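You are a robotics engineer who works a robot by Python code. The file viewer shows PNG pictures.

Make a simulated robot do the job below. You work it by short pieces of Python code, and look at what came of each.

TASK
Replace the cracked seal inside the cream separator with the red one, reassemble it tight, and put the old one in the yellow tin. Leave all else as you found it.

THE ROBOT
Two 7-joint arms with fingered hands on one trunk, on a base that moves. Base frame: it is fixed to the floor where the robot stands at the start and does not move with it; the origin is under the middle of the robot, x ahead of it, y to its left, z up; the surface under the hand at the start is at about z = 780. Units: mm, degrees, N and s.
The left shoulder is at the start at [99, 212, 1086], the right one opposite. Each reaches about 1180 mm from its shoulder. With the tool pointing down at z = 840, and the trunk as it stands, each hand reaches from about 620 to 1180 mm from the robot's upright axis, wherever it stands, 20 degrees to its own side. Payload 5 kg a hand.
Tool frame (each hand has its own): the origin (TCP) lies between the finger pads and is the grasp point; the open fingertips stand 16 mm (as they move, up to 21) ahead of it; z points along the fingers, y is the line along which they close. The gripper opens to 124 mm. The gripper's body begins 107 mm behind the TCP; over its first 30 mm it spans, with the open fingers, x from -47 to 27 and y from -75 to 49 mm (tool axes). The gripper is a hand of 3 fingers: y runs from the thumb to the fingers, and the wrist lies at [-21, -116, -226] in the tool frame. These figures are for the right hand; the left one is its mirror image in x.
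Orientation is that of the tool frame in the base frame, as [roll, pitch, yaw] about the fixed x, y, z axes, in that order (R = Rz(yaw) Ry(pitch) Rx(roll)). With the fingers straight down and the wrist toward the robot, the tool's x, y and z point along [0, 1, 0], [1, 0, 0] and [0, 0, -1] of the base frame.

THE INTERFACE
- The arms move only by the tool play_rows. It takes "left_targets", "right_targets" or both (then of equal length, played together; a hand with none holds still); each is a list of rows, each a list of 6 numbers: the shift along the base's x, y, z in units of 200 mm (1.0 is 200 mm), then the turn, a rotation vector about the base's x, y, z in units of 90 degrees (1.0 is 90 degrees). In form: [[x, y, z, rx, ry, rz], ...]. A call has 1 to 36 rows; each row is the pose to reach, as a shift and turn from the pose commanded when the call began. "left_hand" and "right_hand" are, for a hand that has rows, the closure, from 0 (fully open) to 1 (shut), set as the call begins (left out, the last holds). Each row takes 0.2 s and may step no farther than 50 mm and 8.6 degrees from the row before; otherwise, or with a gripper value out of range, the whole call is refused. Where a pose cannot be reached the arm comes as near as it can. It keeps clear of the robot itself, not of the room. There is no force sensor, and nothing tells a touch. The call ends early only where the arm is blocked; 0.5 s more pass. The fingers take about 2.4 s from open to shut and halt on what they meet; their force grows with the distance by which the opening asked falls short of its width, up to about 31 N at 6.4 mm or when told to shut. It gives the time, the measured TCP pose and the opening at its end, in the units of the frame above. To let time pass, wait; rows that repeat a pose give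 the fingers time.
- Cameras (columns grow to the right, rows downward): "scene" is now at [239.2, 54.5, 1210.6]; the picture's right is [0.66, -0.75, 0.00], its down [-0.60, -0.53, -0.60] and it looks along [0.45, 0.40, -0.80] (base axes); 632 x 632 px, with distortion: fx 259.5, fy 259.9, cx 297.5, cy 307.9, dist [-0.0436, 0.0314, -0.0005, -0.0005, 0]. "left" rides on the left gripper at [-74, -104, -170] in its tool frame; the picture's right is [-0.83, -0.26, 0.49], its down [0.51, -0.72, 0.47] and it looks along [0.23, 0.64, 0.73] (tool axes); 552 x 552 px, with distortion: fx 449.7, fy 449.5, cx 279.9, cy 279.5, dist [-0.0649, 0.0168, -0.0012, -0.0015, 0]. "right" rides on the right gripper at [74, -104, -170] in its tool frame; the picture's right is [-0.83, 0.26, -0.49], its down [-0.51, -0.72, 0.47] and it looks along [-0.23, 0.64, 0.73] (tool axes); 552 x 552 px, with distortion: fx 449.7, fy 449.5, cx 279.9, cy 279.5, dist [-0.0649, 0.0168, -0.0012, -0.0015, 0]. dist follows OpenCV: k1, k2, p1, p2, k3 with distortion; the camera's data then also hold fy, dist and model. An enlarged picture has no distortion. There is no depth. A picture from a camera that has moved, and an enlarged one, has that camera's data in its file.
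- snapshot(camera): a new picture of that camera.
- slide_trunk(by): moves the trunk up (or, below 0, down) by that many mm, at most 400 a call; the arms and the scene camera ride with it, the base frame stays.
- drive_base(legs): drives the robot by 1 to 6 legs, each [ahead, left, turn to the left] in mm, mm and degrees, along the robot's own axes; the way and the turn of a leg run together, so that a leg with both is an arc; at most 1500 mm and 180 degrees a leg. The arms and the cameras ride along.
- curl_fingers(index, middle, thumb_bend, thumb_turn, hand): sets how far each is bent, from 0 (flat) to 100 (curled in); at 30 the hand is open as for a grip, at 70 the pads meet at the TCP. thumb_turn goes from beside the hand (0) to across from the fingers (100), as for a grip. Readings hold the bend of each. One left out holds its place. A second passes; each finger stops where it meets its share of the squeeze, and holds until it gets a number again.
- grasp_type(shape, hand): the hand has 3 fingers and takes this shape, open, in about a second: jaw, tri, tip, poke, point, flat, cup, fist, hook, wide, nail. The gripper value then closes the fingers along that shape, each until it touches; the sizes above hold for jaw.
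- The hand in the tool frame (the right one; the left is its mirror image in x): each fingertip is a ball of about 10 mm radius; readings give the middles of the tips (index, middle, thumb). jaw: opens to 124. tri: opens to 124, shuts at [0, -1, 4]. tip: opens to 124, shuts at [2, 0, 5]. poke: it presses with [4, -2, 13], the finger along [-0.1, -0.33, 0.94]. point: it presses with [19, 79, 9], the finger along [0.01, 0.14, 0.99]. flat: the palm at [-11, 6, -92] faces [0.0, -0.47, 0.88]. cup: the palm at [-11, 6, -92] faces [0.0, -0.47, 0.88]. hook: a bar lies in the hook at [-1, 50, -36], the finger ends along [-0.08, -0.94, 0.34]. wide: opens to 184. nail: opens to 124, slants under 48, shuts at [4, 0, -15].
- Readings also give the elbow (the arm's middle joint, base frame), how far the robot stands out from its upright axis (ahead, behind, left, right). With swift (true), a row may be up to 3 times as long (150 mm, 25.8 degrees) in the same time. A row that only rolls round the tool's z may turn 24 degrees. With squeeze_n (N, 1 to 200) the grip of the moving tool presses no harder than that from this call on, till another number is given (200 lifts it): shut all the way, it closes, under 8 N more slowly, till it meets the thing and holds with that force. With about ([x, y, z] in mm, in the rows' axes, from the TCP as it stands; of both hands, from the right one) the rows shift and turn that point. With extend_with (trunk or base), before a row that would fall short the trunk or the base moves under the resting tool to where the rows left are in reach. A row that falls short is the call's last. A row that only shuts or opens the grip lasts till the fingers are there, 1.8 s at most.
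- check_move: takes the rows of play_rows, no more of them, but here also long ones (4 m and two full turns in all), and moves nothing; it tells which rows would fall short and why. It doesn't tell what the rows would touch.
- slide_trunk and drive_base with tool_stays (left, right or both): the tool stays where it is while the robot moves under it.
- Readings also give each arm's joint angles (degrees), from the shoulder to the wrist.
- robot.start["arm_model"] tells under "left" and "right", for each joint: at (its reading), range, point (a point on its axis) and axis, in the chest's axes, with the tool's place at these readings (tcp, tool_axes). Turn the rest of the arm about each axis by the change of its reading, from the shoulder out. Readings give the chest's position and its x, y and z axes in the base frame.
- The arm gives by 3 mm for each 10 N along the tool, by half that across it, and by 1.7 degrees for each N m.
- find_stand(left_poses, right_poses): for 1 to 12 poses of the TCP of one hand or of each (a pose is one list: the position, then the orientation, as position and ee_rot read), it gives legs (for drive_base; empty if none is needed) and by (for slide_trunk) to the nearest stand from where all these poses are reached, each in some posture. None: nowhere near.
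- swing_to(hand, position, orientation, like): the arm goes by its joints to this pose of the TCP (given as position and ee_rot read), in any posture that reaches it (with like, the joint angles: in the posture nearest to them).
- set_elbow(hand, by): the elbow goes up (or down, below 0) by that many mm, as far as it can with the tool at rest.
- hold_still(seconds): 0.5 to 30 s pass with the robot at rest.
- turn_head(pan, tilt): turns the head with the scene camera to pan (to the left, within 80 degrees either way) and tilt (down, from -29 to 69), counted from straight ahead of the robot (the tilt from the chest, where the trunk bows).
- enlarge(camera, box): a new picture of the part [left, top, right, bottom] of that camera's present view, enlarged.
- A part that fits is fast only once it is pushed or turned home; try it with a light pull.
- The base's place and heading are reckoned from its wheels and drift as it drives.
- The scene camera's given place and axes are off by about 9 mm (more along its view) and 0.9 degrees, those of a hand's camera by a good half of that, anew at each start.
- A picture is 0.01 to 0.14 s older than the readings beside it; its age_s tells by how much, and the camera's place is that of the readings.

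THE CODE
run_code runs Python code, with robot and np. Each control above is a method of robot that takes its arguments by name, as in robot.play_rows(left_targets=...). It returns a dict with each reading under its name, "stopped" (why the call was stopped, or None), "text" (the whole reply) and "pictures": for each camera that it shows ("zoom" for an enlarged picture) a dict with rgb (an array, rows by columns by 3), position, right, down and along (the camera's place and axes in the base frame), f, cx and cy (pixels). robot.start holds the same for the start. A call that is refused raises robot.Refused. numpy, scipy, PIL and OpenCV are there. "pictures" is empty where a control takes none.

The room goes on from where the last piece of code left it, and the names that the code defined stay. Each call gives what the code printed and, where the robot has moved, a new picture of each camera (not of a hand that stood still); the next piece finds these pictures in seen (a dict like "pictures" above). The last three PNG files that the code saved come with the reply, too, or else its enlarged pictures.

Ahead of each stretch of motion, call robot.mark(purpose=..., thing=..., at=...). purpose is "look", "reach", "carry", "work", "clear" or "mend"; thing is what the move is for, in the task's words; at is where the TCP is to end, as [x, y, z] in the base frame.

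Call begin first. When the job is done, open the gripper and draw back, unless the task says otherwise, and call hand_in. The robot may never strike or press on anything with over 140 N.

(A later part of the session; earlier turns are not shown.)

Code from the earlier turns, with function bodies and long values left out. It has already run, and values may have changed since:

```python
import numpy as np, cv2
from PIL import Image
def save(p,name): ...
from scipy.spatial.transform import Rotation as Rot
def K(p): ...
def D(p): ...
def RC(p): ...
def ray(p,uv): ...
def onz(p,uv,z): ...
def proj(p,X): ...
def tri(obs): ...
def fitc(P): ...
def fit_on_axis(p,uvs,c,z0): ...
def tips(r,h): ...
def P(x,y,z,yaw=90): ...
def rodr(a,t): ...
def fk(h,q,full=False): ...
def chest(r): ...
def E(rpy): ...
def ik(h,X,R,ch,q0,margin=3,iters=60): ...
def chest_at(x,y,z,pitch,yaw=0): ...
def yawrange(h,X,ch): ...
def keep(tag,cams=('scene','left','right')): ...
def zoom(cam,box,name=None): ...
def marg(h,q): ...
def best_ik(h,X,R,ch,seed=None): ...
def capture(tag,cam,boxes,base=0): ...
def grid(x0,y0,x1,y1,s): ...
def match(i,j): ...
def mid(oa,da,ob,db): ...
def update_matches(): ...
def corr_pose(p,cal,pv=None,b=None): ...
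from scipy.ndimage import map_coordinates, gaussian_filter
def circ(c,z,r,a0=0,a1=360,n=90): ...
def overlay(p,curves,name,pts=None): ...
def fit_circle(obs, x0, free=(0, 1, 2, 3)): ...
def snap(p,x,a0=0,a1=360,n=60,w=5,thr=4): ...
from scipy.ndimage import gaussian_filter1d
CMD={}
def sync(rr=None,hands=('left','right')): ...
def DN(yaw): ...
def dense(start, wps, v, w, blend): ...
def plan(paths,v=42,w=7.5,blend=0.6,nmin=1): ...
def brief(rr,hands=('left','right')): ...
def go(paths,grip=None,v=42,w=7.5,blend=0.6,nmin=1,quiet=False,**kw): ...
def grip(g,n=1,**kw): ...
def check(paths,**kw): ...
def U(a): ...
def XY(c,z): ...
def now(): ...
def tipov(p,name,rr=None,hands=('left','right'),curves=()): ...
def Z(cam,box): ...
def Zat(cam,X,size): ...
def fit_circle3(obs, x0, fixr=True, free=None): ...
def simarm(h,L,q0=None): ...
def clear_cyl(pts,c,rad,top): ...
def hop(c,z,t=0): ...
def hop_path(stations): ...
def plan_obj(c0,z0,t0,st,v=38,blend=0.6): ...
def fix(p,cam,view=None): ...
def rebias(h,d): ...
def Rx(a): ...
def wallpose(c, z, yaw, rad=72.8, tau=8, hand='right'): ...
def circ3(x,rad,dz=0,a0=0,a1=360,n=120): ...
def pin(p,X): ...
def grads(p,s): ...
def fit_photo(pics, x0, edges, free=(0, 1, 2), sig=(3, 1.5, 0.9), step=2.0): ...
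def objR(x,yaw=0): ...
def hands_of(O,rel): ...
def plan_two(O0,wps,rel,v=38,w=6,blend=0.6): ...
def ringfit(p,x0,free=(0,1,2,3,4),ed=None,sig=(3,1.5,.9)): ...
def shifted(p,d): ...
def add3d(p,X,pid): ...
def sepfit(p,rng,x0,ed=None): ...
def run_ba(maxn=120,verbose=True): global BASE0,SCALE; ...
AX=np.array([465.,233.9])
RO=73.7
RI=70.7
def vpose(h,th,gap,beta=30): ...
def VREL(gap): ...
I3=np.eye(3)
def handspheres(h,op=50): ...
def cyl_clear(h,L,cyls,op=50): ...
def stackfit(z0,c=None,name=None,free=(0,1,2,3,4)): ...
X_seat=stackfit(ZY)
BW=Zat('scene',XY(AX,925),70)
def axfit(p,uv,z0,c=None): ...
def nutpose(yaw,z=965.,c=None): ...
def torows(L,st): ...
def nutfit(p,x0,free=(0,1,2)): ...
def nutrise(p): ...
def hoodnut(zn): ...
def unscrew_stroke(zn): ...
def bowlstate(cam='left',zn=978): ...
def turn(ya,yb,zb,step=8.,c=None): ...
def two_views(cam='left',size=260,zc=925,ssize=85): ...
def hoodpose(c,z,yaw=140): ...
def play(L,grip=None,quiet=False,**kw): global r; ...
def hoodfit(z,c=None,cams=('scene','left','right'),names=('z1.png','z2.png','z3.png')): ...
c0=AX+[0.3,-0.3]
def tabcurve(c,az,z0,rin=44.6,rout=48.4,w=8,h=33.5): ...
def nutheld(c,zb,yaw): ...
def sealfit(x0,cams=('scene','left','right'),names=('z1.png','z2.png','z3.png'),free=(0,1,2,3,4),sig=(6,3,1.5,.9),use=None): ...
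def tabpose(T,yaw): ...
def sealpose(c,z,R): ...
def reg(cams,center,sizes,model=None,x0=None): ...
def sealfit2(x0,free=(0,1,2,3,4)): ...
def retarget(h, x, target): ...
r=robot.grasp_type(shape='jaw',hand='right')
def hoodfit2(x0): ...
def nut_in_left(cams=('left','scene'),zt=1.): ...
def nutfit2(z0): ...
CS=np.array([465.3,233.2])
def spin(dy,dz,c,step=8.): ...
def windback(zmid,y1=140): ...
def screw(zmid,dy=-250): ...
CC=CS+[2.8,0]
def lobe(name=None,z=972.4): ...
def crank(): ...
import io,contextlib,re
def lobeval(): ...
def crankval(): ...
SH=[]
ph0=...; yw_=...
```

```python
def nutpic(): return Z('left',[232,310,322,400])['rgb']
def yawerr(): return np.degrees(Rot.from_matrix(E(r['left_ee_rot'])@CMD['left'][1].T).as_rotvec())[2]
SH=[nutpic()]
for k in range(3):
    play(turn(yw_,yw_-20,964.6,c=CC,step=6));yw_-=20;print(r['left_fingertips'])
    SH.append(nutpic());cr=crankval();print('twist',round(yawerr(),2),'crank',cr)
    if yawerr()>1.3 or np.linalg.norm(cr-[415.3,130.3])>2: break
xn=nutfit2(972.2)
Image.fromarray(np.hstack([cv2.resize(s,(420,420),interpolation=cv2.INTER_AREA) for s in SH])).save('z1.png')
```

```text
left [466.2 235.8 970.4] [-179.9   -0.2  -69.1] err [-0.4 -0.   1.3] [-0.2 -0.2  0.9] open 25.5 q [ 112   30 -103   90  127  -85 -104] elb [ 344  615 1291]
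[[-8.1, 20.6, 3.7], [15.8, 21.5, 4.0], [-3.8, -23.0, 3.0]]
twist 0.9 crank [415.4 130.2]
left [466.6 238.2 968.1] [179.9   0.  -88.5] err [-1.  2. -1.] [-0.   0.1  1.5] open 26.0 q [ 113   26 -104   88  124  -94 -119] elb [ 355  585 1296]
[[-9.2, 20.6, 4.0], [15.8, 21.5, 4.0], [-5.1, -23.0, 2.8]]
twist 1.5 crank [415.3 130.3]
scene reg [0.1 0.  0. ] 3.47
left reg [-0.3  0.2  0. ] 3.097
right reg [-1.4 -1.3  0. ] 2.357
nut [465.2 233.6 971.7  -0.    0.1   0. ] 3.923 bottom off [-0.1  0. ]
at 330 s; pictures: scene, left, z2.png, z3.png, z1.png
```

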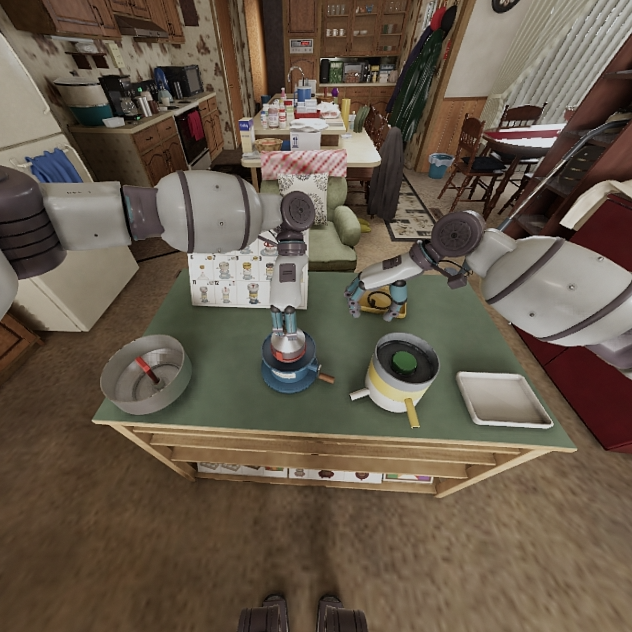

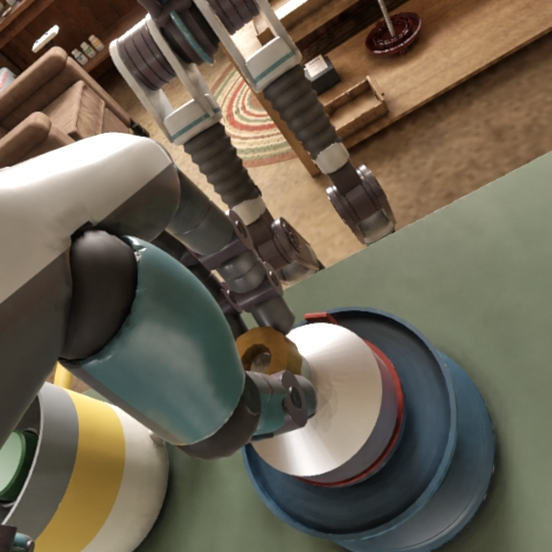

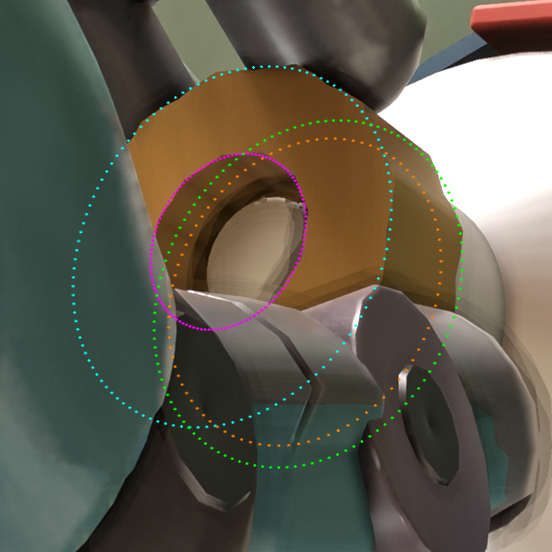

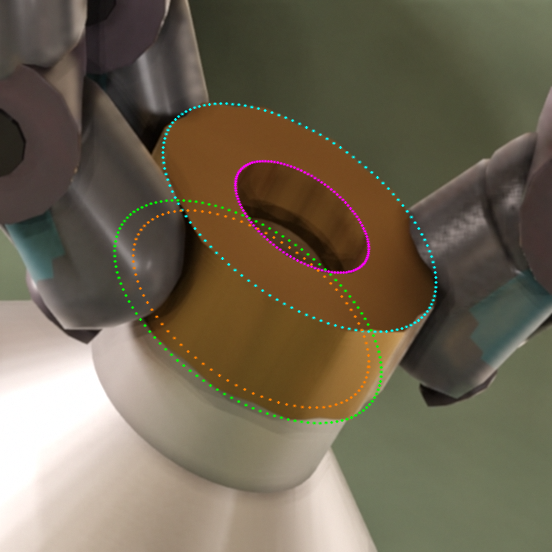

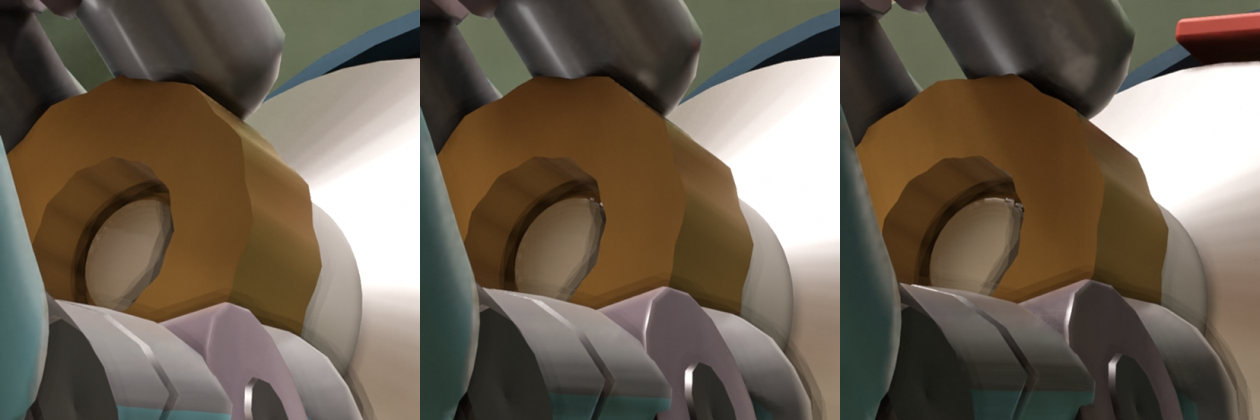

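```python
RA=Zat('right',XY(CS,962),80)
play(turn(yw_,yw_-20,964.6,c=CC,step=5));yw_-=20;print(r['left_fingertips'])
SH.append(nutpic());cr=crankval();print('twist',round(yawerr(),2),'crank',cr)
RB=Zat('right',XY(CS,962),80)
Image.fromarray(np.hstack([cv2.resize(s,(420,420),interpolation=cv2.INTER_AREA) for s in SH[-3:]])).save('z1.png')
Image.fromarray(np.hstack([RA['rgb'],RB['rgb']])).save('z2.png')
```

```text
left [467.8 234.7 968.7] [ 179.6   -0.1 -108.9] err [-0.9 -1.5 -0.4] [0.  0.4 1.1] open 26.0 q [ 113   22 -105   88  119 -102 -133] elb [ 366  553 1298]
[[-9.6, 23.2, 5.3], [15.7, 21.1, 3.0], [8.9, -23.6, 2.2]]
twist 1.1 crank [415.4 130.3]
at 331 s; pictures: scene, left, z1.png, z2.png
```

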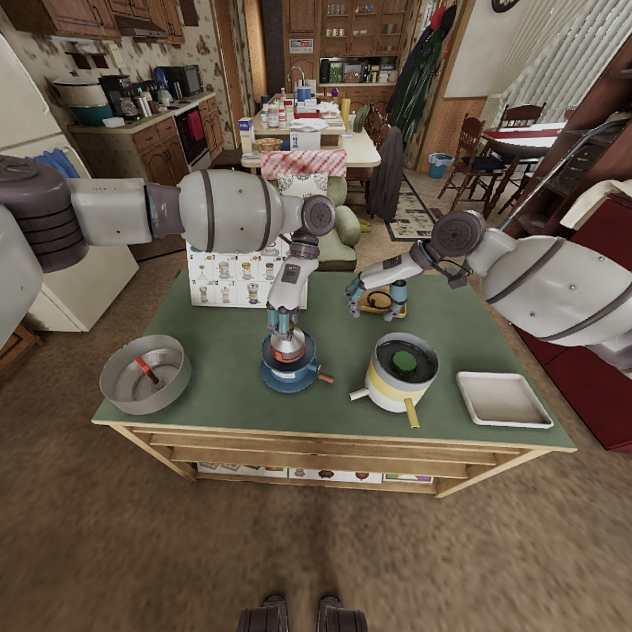

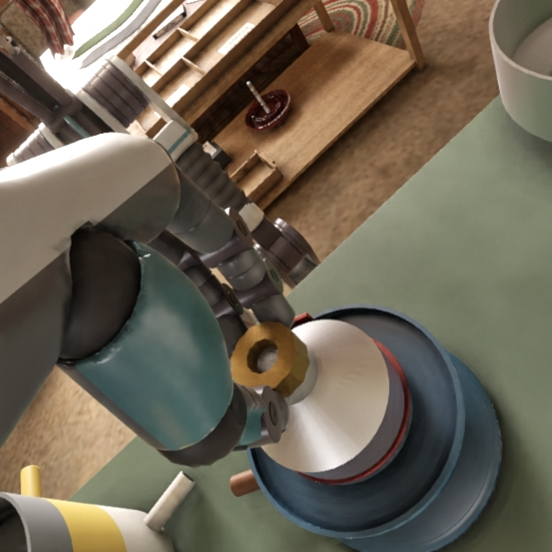

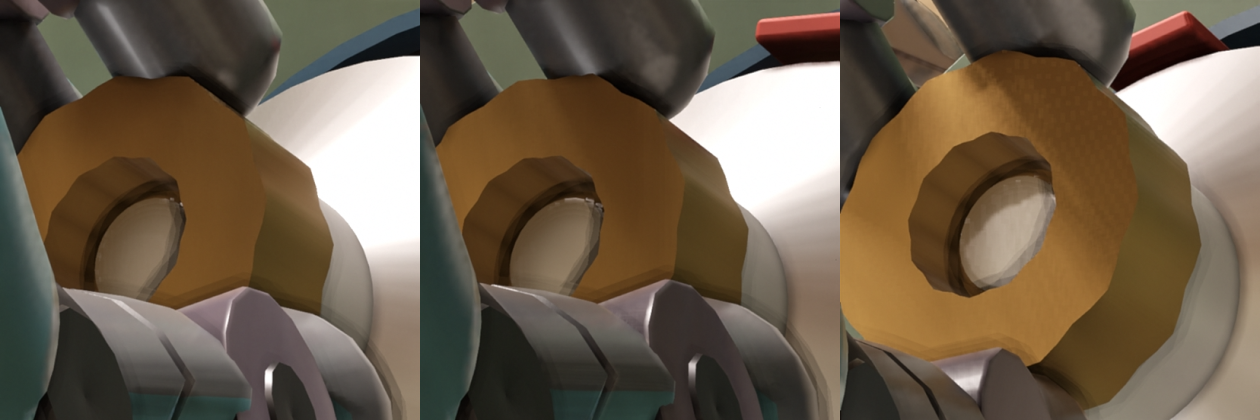

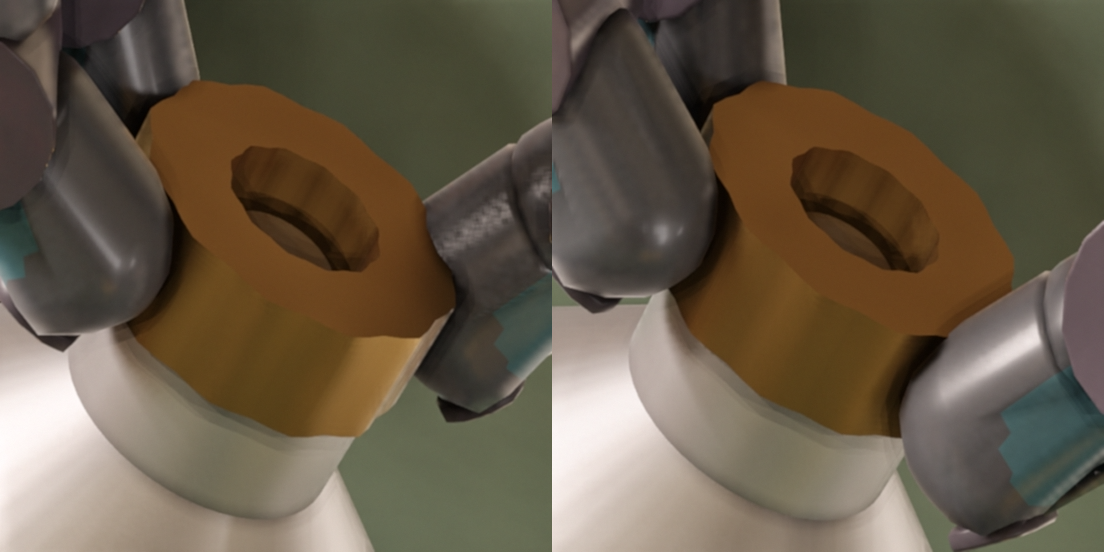

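```python
robot.mark(purpose='clear',thing='brass nut',at=list(map(float,nutpose(-110,1010)[0])))
grip({'left':0.55},quiet=True)
STK=np.array([400.5,-49.7])
rel_open=hands_of((XY(STK,823),I3),VREL(15));rel_up=hands_of((XY(STK,935),I3),VREL(36))
P6={'left':[nutpose(-108,1005)+(20,),nutpose(-10,1035),(np.array([410,170,1045]),DN(70)@E([0,-10,0])),rel_up['left'],rel_open['left']+(28,)],
    'right':[(np.array([520,-60,1000]),DN(140)),(np.array([490,-150,1000]),DN(112)@E([0,15,0])),rel_up['right'],rel_open['right']+(28,)]}
L6=plan(P6,w=8.2);print(len(L6['left']))
cy=[(AX,48,860,945),(AX,19,860,973),(AX,77,778,878),(STK,RO,778,931),(np.array([415,125]),22,780,850)]
for h in L6: print(h,cyl_clear(h,L6[h],cy))
dmin=[]
for (Xl,Rl),(Xr,Rr) in zip(L6['left'],L6['right']):
    a_=handspheres('left');b_=handspheres('right');A_=a_[:,:3]@Rl.T+Xl;B_=b_[:,:3]@Rr.T+Xr
    dmin.append(round((np.linalg.norm(A_[:,None]-B_[None],axis=2)-a_[:,3:]-b_[:,3]).min()))
print(min(dmin))
idx=list(range(0,len(L6['left']),2))+[len(L6['left'])-1]
rr=robot.check_move(**{h+'_targets':torows([L6[h][i] for i in idx],CMD[h]) for h in L6});print(rr['text'][:200])
```

```text
36
left [6, 10, 23, 28, 31, 33, 35, 37, 40, 42, 44, 47, 49, 52, 53, 54, 54, 54, 56, 60, 65, 66, 67, 68, 68, 67, 64, 65, 65, 51, 35, 29, 24, 8, -2, -8]
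right [37, 38, 40, 43, 46, 50, 54, 58, 61, 61, 61, 61, 62, 63, 64, 66, 68, 71, 69, 61, 52, 44, 38, 34, 33, 31, 29, 27, 25, 23, 21, 20, 18, 16, 14, 14]
107
every row is in reach
left fingertips at the last pose, as now bent (base frame): [[409.0, 48.0, 825.0], [399.0, 68.0, 813.0], [335.0, 25.0, 822.0]]
right fingertips at the last pose, as now bent (bas
at 333 s; pictures: scene, left
```

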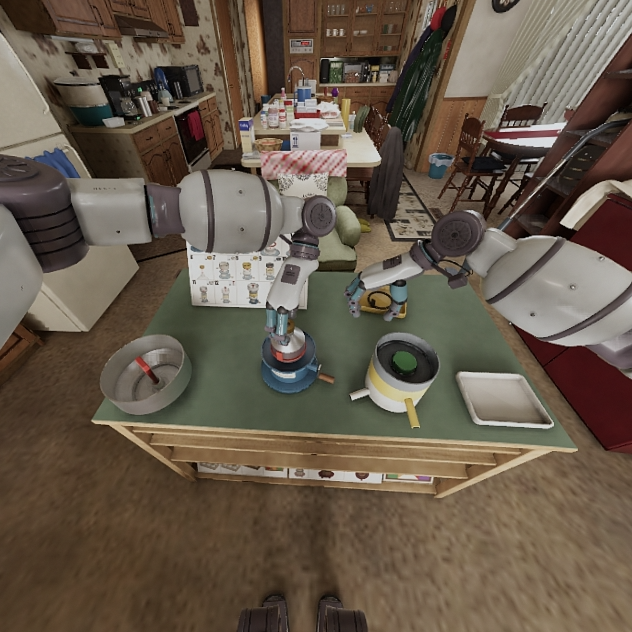

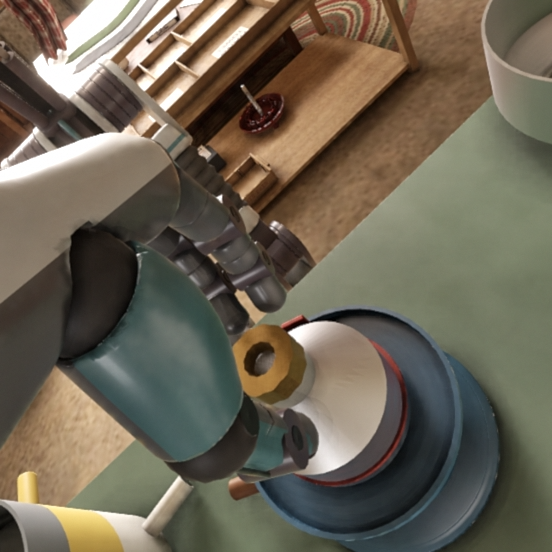

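```python
cy=[(AX,48,860,945),(AX,19,860,973),(AX,77,778,878),(STK,RO,778,931),(np.array([411,118]),14,780,816),(np.array([421,140]),14,780,816),(np.array([431,157]),13,780,853)]
cl=cyl_clear('left',L6['left'],cy);print(cl[-6:])
if min(cl[-8:])>=10:
    robot.mark(purpose='reach',thing='white spout ring with the rings on it',at=list(map(float,rel_open['right'][0])))
    play(L6,grip={'left':0.6,'right':0.6},squeeze_n=200)
    for h in CMD: T=tips(r,h);print(h,T,np.linalg.norm(T[:,:2]-STK,axis=1))
    N3=Zat('scene',XY(AX,925),70);print(nutrise(N3));print(nutrise(fix(BW,'scene')))
    Image.fromarray(np.hstack([BW['rgb'],N3['rgb']])).save('z1.png')
    stackfit(896.4,STK,name='z2.png')
```

```text
[35, 29, 24, 19, 15, 14]
left [369.9  41.2 824.5] [179.9  29.9 114. ] err [-0.8 -1.3 -0.5] [ 0.1 -0.   0.1] open 48.0 q [  90   18 -111  122   12  -90  149] elb [ 334  530 1107]
right [ 430.2 -140.8  825.3] [179.9 -29.8 102.1] err [-0.4  1.   0.3] [-0.2 -0.1  0. ] open 47.5 q [ 39  76 -44 109  92 -27  11] elb [ -30 -473 1170]
left [[405.   46.9 824.7]
 [396.8  66.2 812.5]
 [338.   24.2 821.3]] [ 96.7 116.   96.8]
right [[ 461.3 -125.5  824.9]
 [ 466.6 -143.9  813.4]
 [ 395.6 -146.8  821.8]] [ 97.2 115.1  97.2]
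(array([465. , 233.3, 917. ]), array([465. , 233.5, 916.5]), array([465. , 233.4, 971.7]), 'nut-hood', np.float64(54.74), 'hood-plate', np.float64(0.45))
(array([465. , 233.6, 916.2]), array([465. , 233.7, 916.4]), array([465. , 233.6, 972.1]), 'nut-hood', np.float64(55.92), 'hood-plate', np.float64(-0.14))
stack [400.6 -49.7 896.4   0.2  -0.    0. ] 3.761
at 341 s; pictures: scene, right, left, z1.png, z2.png
```

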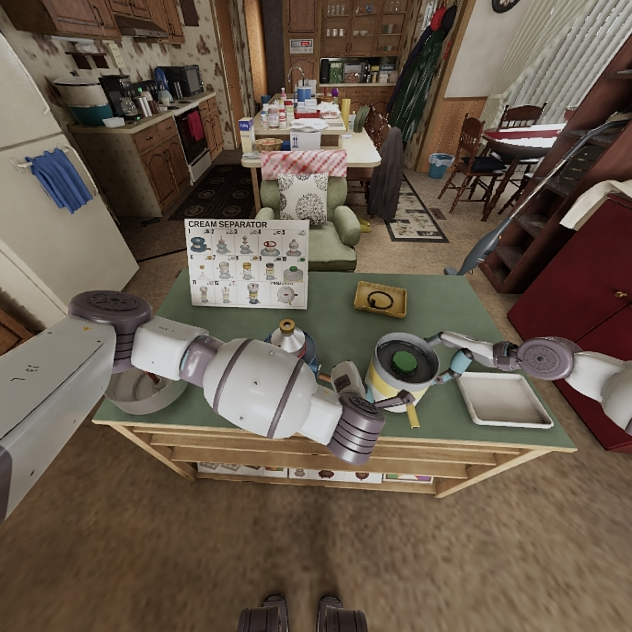

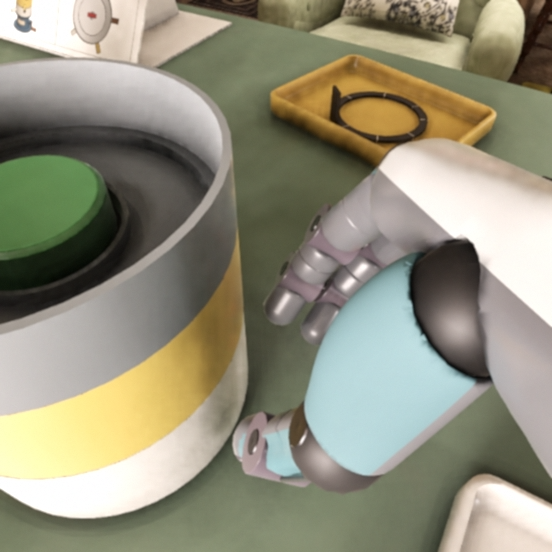

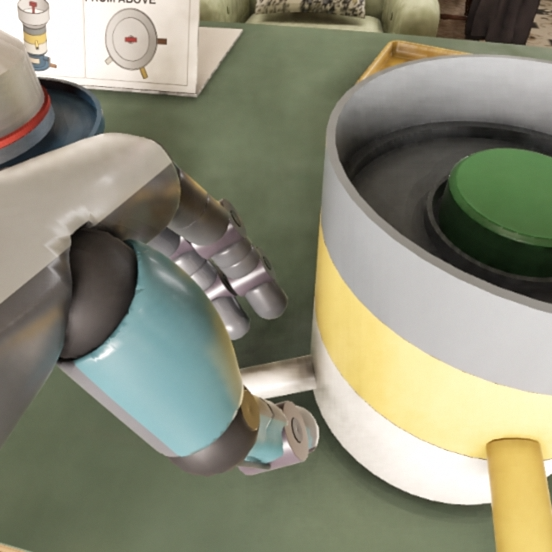

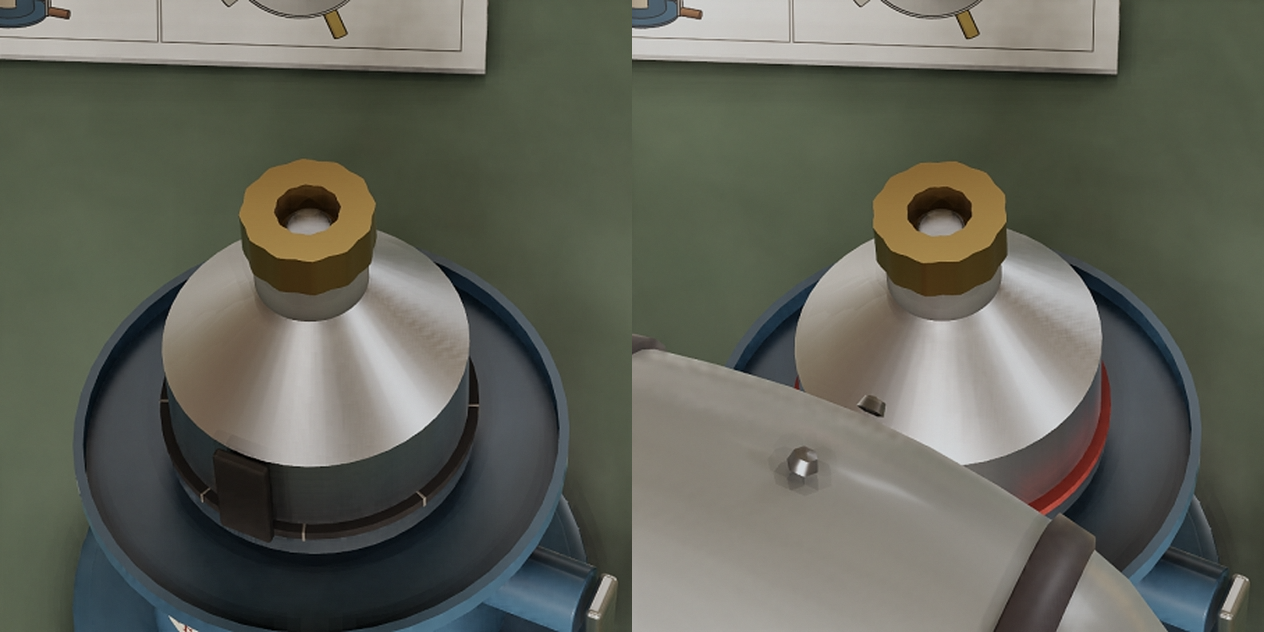

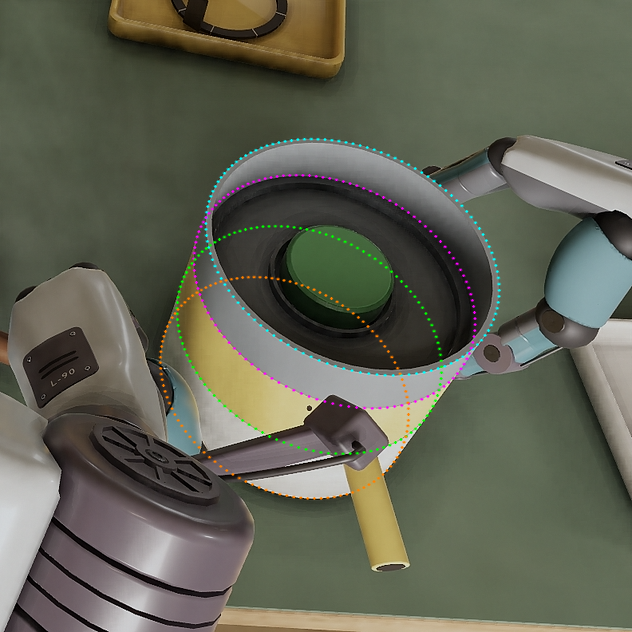

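```python
Oa=(XY(STK,823),I3);VG=VREL(-5.5);hw=hands_of(Oa,VG)
Ob=(XY(STK,843),I3);Oc=(XY(c0,1010),I3)
way=[(XY(STK,905),I3),(XY([402,-40],995),I3),(XY([425,40],1047),I3),(XY([462,215],1050),I3),(XY(c0,1040),I3),Oc+(15,)]
Lc=plan_two(Ob,way,VG,v=30,blend=0.8)
tail=[hands_of((XY(c0,z),I3),VG) for z in(960,910)]
rr=robot.check_move(**{h+'_targets':torows([hw[h]]+Lc[h]+[t[h] for t in tail],CMD[h]) for h in Lc});print(rr['text'][:300])
s1=simarm('left',Lc['left']+[t['left'] for t in tail]);print([q.round().astype(int).tolist() for q,e,p in s1[::4]],max(e for q,e,p in s1))
if 'every row' in rr['text']:
    go({h:[hw[h]] for h in hw},v=6)
    robot.mark(purpose='carry',thing='white spout ring with the rings on it',at=list(map(float,hands_of((XY(c0,912),I3),VG)['right'][0])))
    play(plan_two(Oa,[Ob],VG,v=7))
    stackfit(915,STK,name='z1.png')
```

```text
every row is in reach
left fingertips at the last pose, as now bent (base frame): [[476.0, 311.0, 912.0], [468.0, 331.0, 900.0], [409.0, 289.0, 908.0]]
right fingertips at the last pose, as now bent (base frame): [[521.0, 177.0, 912.0], [525.0, 158.0, 901.0], [455.0, 156.0, 909.0]]
[[91, 16, -108, 122, 15, -92, 148], [97, 17, -101, 129, 25, -97, 145], [103, 27, -94, 136, 33, -96, 141], [105, 44, -94, 140, 35, -86, 133], [105, 59, -95, 140, 34, -74, 124], [98, 59, -99, 137, 23, -70, 127]] 0.398063028349036
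left [376.1  25.8 825.2] [179.8  29.8 114.2] err [-0.9  2.8  0.2] [ 0.3 -0.1  0.3] open 49.3 q [  89   16 -110  120   13  -91  148] elb [ 334  513 1106]
right [ 426.5 -124.8  825.9] [179.6 -30.  101.9] err [ 2.3 -2.5  0.9] [ 0.1 -0.3 -0.3] open 49.5 q [ 39  76 -45 111  87 -26  16] elb [ -28 -471 1168]
left [376.   26.1 844.7] [179.8  29.7 114.4] err [-1.   3.1 -0.3] [ 0.3 -0.   0.5] open 51.1 q [  90   16 -108  121   15  -92  148] elb [ 340  513 1117]
right [ 426.5 -124.7  844.6] [179.6 -29.9 102. ] err [ 2.3 -2.4 -0.4] [-0.  -0.4 -0.2] open 49.8 q [ 40  77 -44 112  87 -27  18] elb [ -29 -470 1179]
stack [399.8 -47.9 915.8  -0.2   0.2   0. ] 3.611
at 344 s; pictures: scene, right, left, z1.png
```

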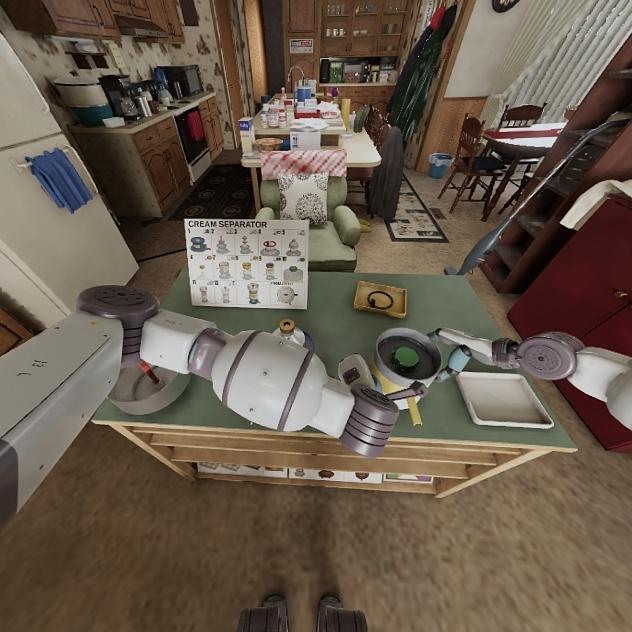

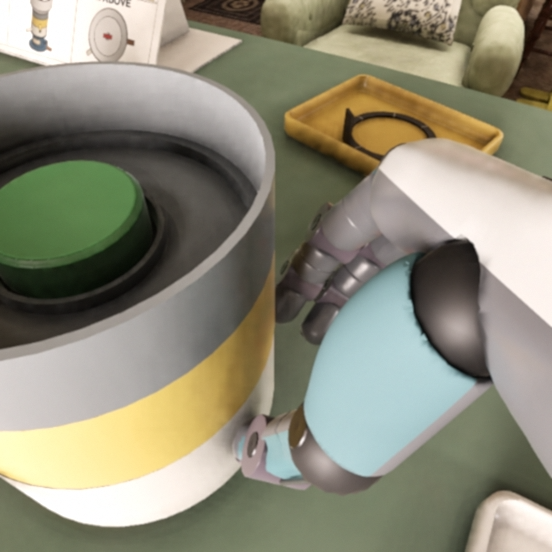

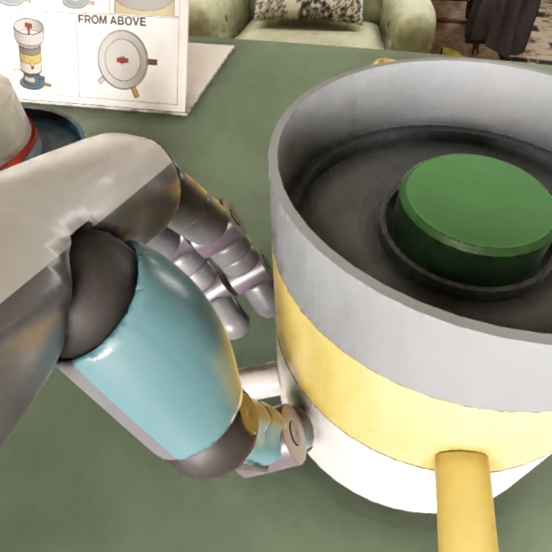

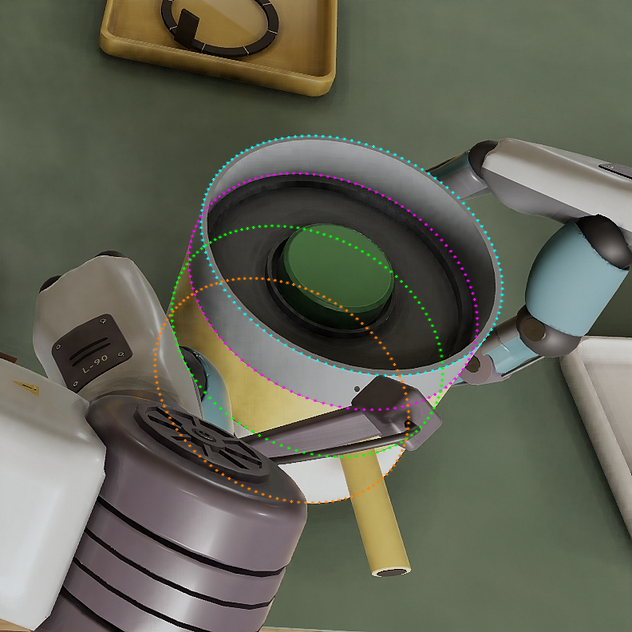

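```python
off=np.array([0.7,-1.8]);Oc=(XY(c0+off,1005),I3)
way=[(XY(STK,905),I3),(XY([402,-40],995),I3),(XY([425,40],1047),I3),(XY([462,215],1050),I3),(XY(c0+off,1040),I3),Oc+(15,)]
Lc=plan_two(Ob,way,VG,v=30,blend=0.8)
play(Lc)
def stackfit2(z0,name='z1.png'):
    p=Zat('scene',XY(AX,z0-70),175)
    xb,s=fit_photo([p],[*AX,875],[(73.9,0,(110,250)),(70.6,0,(120,240)),(83.6,-83.3,(110,250))],(0,1),sig=(2,1));print('base',xb[:3],s)
    ed=[(RO,33.7),(RI,33.7),(RO,0,'near'),(RO,-51.9,'near'),(RO,-109.6,'near')]
    x,s=fit_photo([p],[*AX,z0],ed,(0,1,2,3,4),sig=(4,2,1));bt=x[:3]-113*objR(x)[:,2];print('stack',x,s,'skirt',bt,'off',bt[:2]-xb[:2])
    overlay(p,[circ3(x,RO,d) for d in(33.7,0,-51.9,-109.6)]+[circ3(xb,73.9),circ3(xb,83.6,-83.3)],name);return x,xb
x,xb=stackfit2(1077.8)
```

```text
left [ 440.5  307.3 1006.7] [-179.9   29.7  114.7] err [-2.   2.8 -0.3] [0.2 0.2 0.7] open 48.4 q [102  60 -96 139  30 -73 125] elb [ 177  808 1250]
right [ 491.9  156.6 1006.1] [179.5 -29.9 102.3] err [ 2.2 -2.6 -0.9] [-0.  -0.4  0. ] open 48.3 q [ 66  47 -48 122  55 -64  59] elb [ 166 -344 1062]
base [461.6 233.4 875. ] 1.249
stack [ 465.   232.2 1077.7   -0.2   -0.2    0. ] 3.86 skirt [465.3 232.6 964.7] off [ 3.7 -0.9]
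at 349 s; pictures: scene, right, left, z1.png
```

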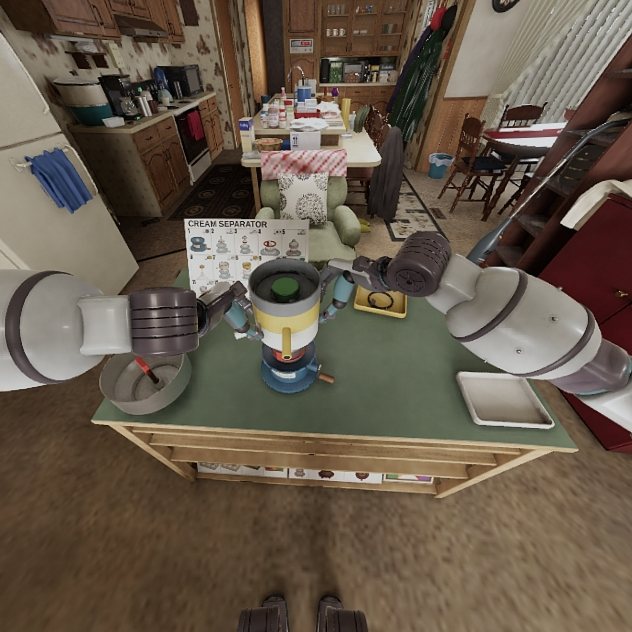

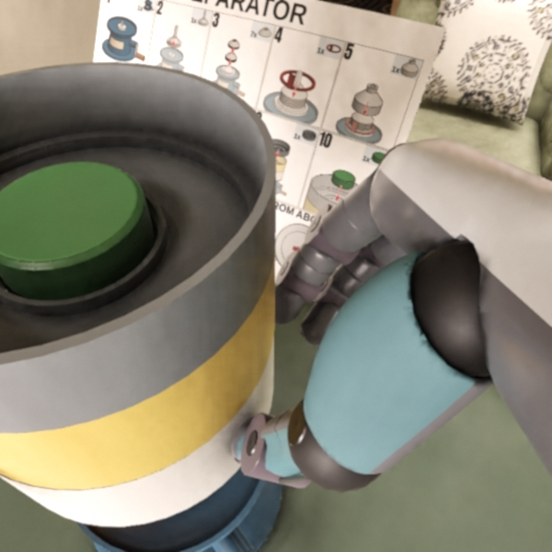

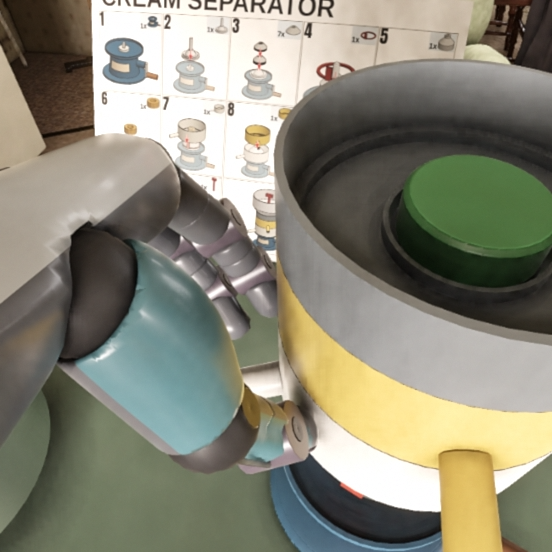

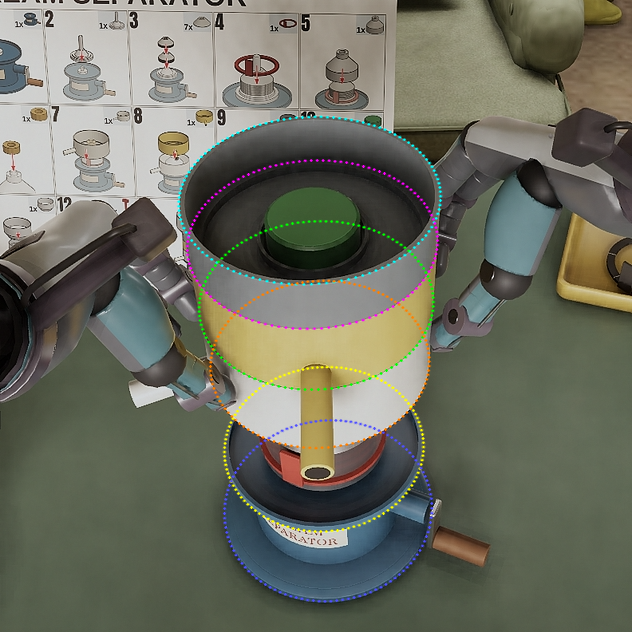

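```python
off=off+[0.2,1.2];Od=(XY(c0+off,926),I3)
play(plan_two(Oc,[(XY(c0+off,995),I3),Od],VG,v=13))
x=stackfit(998.7,name='z1.png');print('off',x[:2]-X_seat[:2])
save(Z('left',[270,380,442,552]),'z2.png');save(Z('right',[120,380,292,552]),'z3.png')
```

```text
left [443.2 308.3 927.5] [180.   29.8 114.4] err [ 0.5  2.6 -0.5] [0.2 0.1 0.4] open 49.7 q [  94   58 -100  135   19  -69  128] elb [ 177  798 1206]
right [492.4 157.  929.6] [179.7 -29.9 102.3] err [ 2.5 -3.4  1.6] [-0.  -0.3  0.1] open 48.9 q [ 60  47 -51 119  50 -57  57] elb [ 140 -343 1037]
stack [466.4 234.5 999.    0.3   1.1   0. ] 4.065
off [1.2 1.1]
at 351 s; pictures: scene, right, left, z1.png, z2.png, z3.png
```

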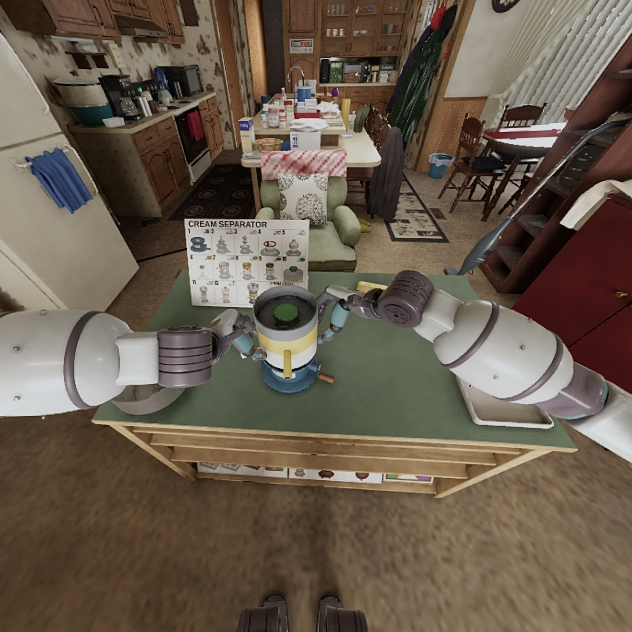

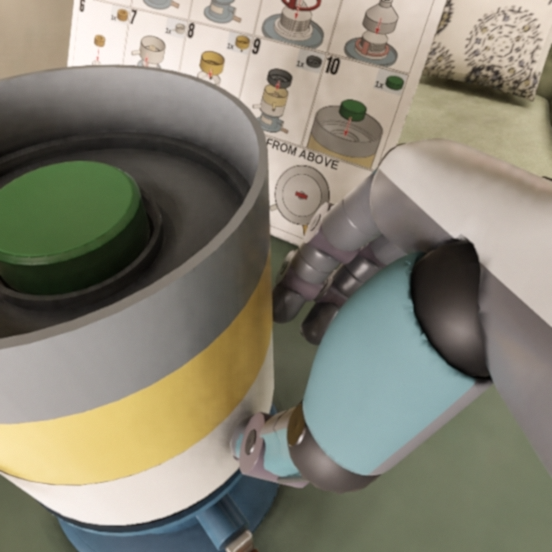

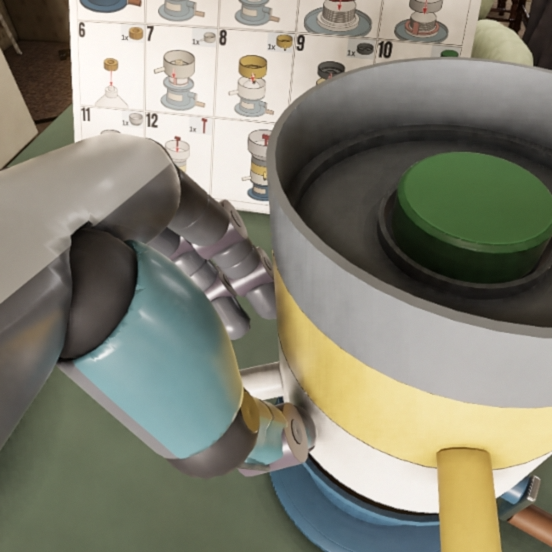

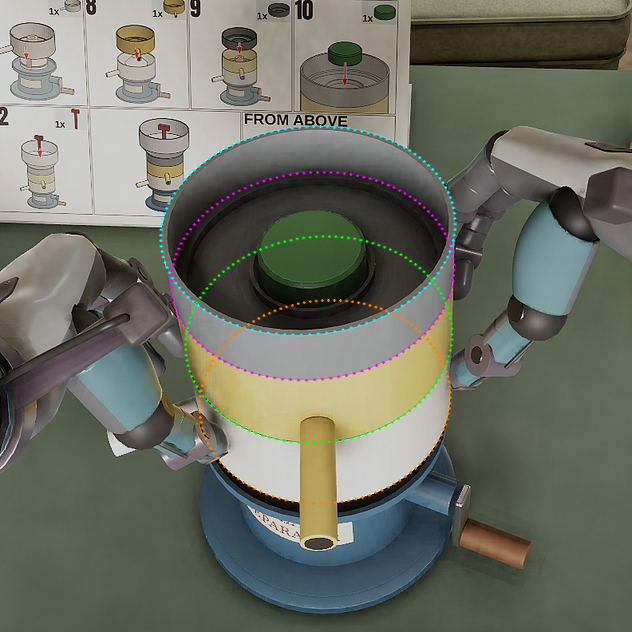

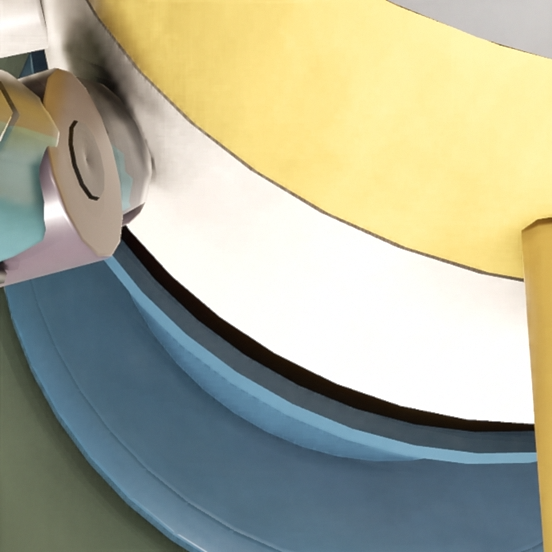

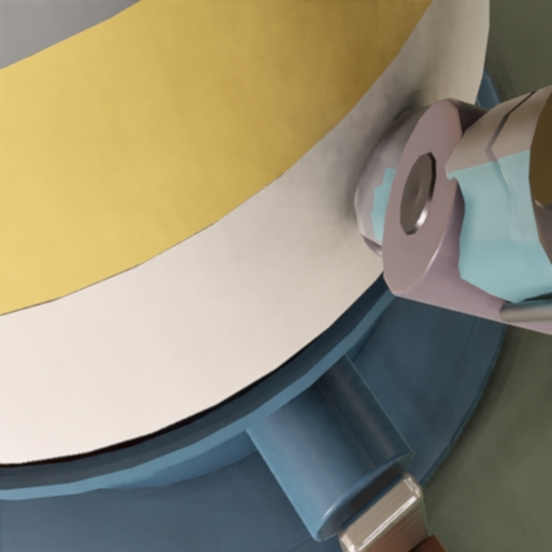

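```python
x=stackfit(999,name='z1.png')
p=Zat('scene',XY(c0,930),300); save(p,'z2.png')
```

```text
stack [466.3 234.5 999.2   0.3   1.2   0. ] 4.066
at 351 s; pictures: z1.png, z2.png
```

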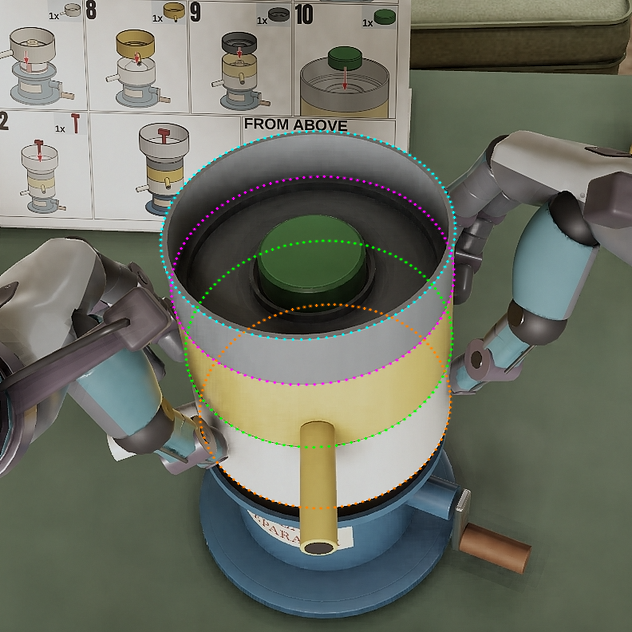

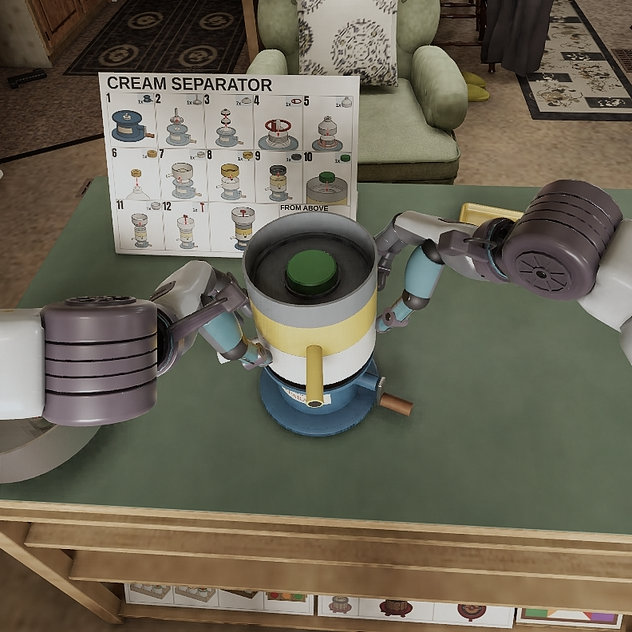

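```python
cc=c0+off+np.array([-0.7,0.4])
Rl=objR([0,0,0,-0.3,-0.9])
robot.mark(purpose='carry',thing='ring stack of the cream separator',at=[float(cc[0]),float(cc[1]),910.5])
L=plan_two(Od,[(XY(cc,922.5),Rl),(XY(cc,910.5),Rl)],VG,v=5)
print(len(L['left']))
play(L)
Od=(XY(cc,910.5),Rl)
x=stackfit(985.5,name='z1.png')
p=Zat('scene',XY(c0,900),120); save(p,'z2.png')
```

```text
5
left [440.1 308.2 914.4] [179.3  29.2 114.1] err [-1.9  2.2  0.9] [0.1 0.1 0.5] open 50.2 q [  93   58 -100  135   17  -70  128] elb [ 176  795 1202]
right [490.5 157.8 914.3] [179.2 -30.7 102.3] err [ 1.3 -3.   2.8] [-0.1 -0.2 -0.1] open 50.2 q [ 58  47 -51 118  49 -55  56] elb [ 131 -343 1028]
stack [464.8 233.2 985.8   0.1  -0.1   0. ] 3.678
at 352 s; pictures: scene, right, left, z1.png, z2.png
```

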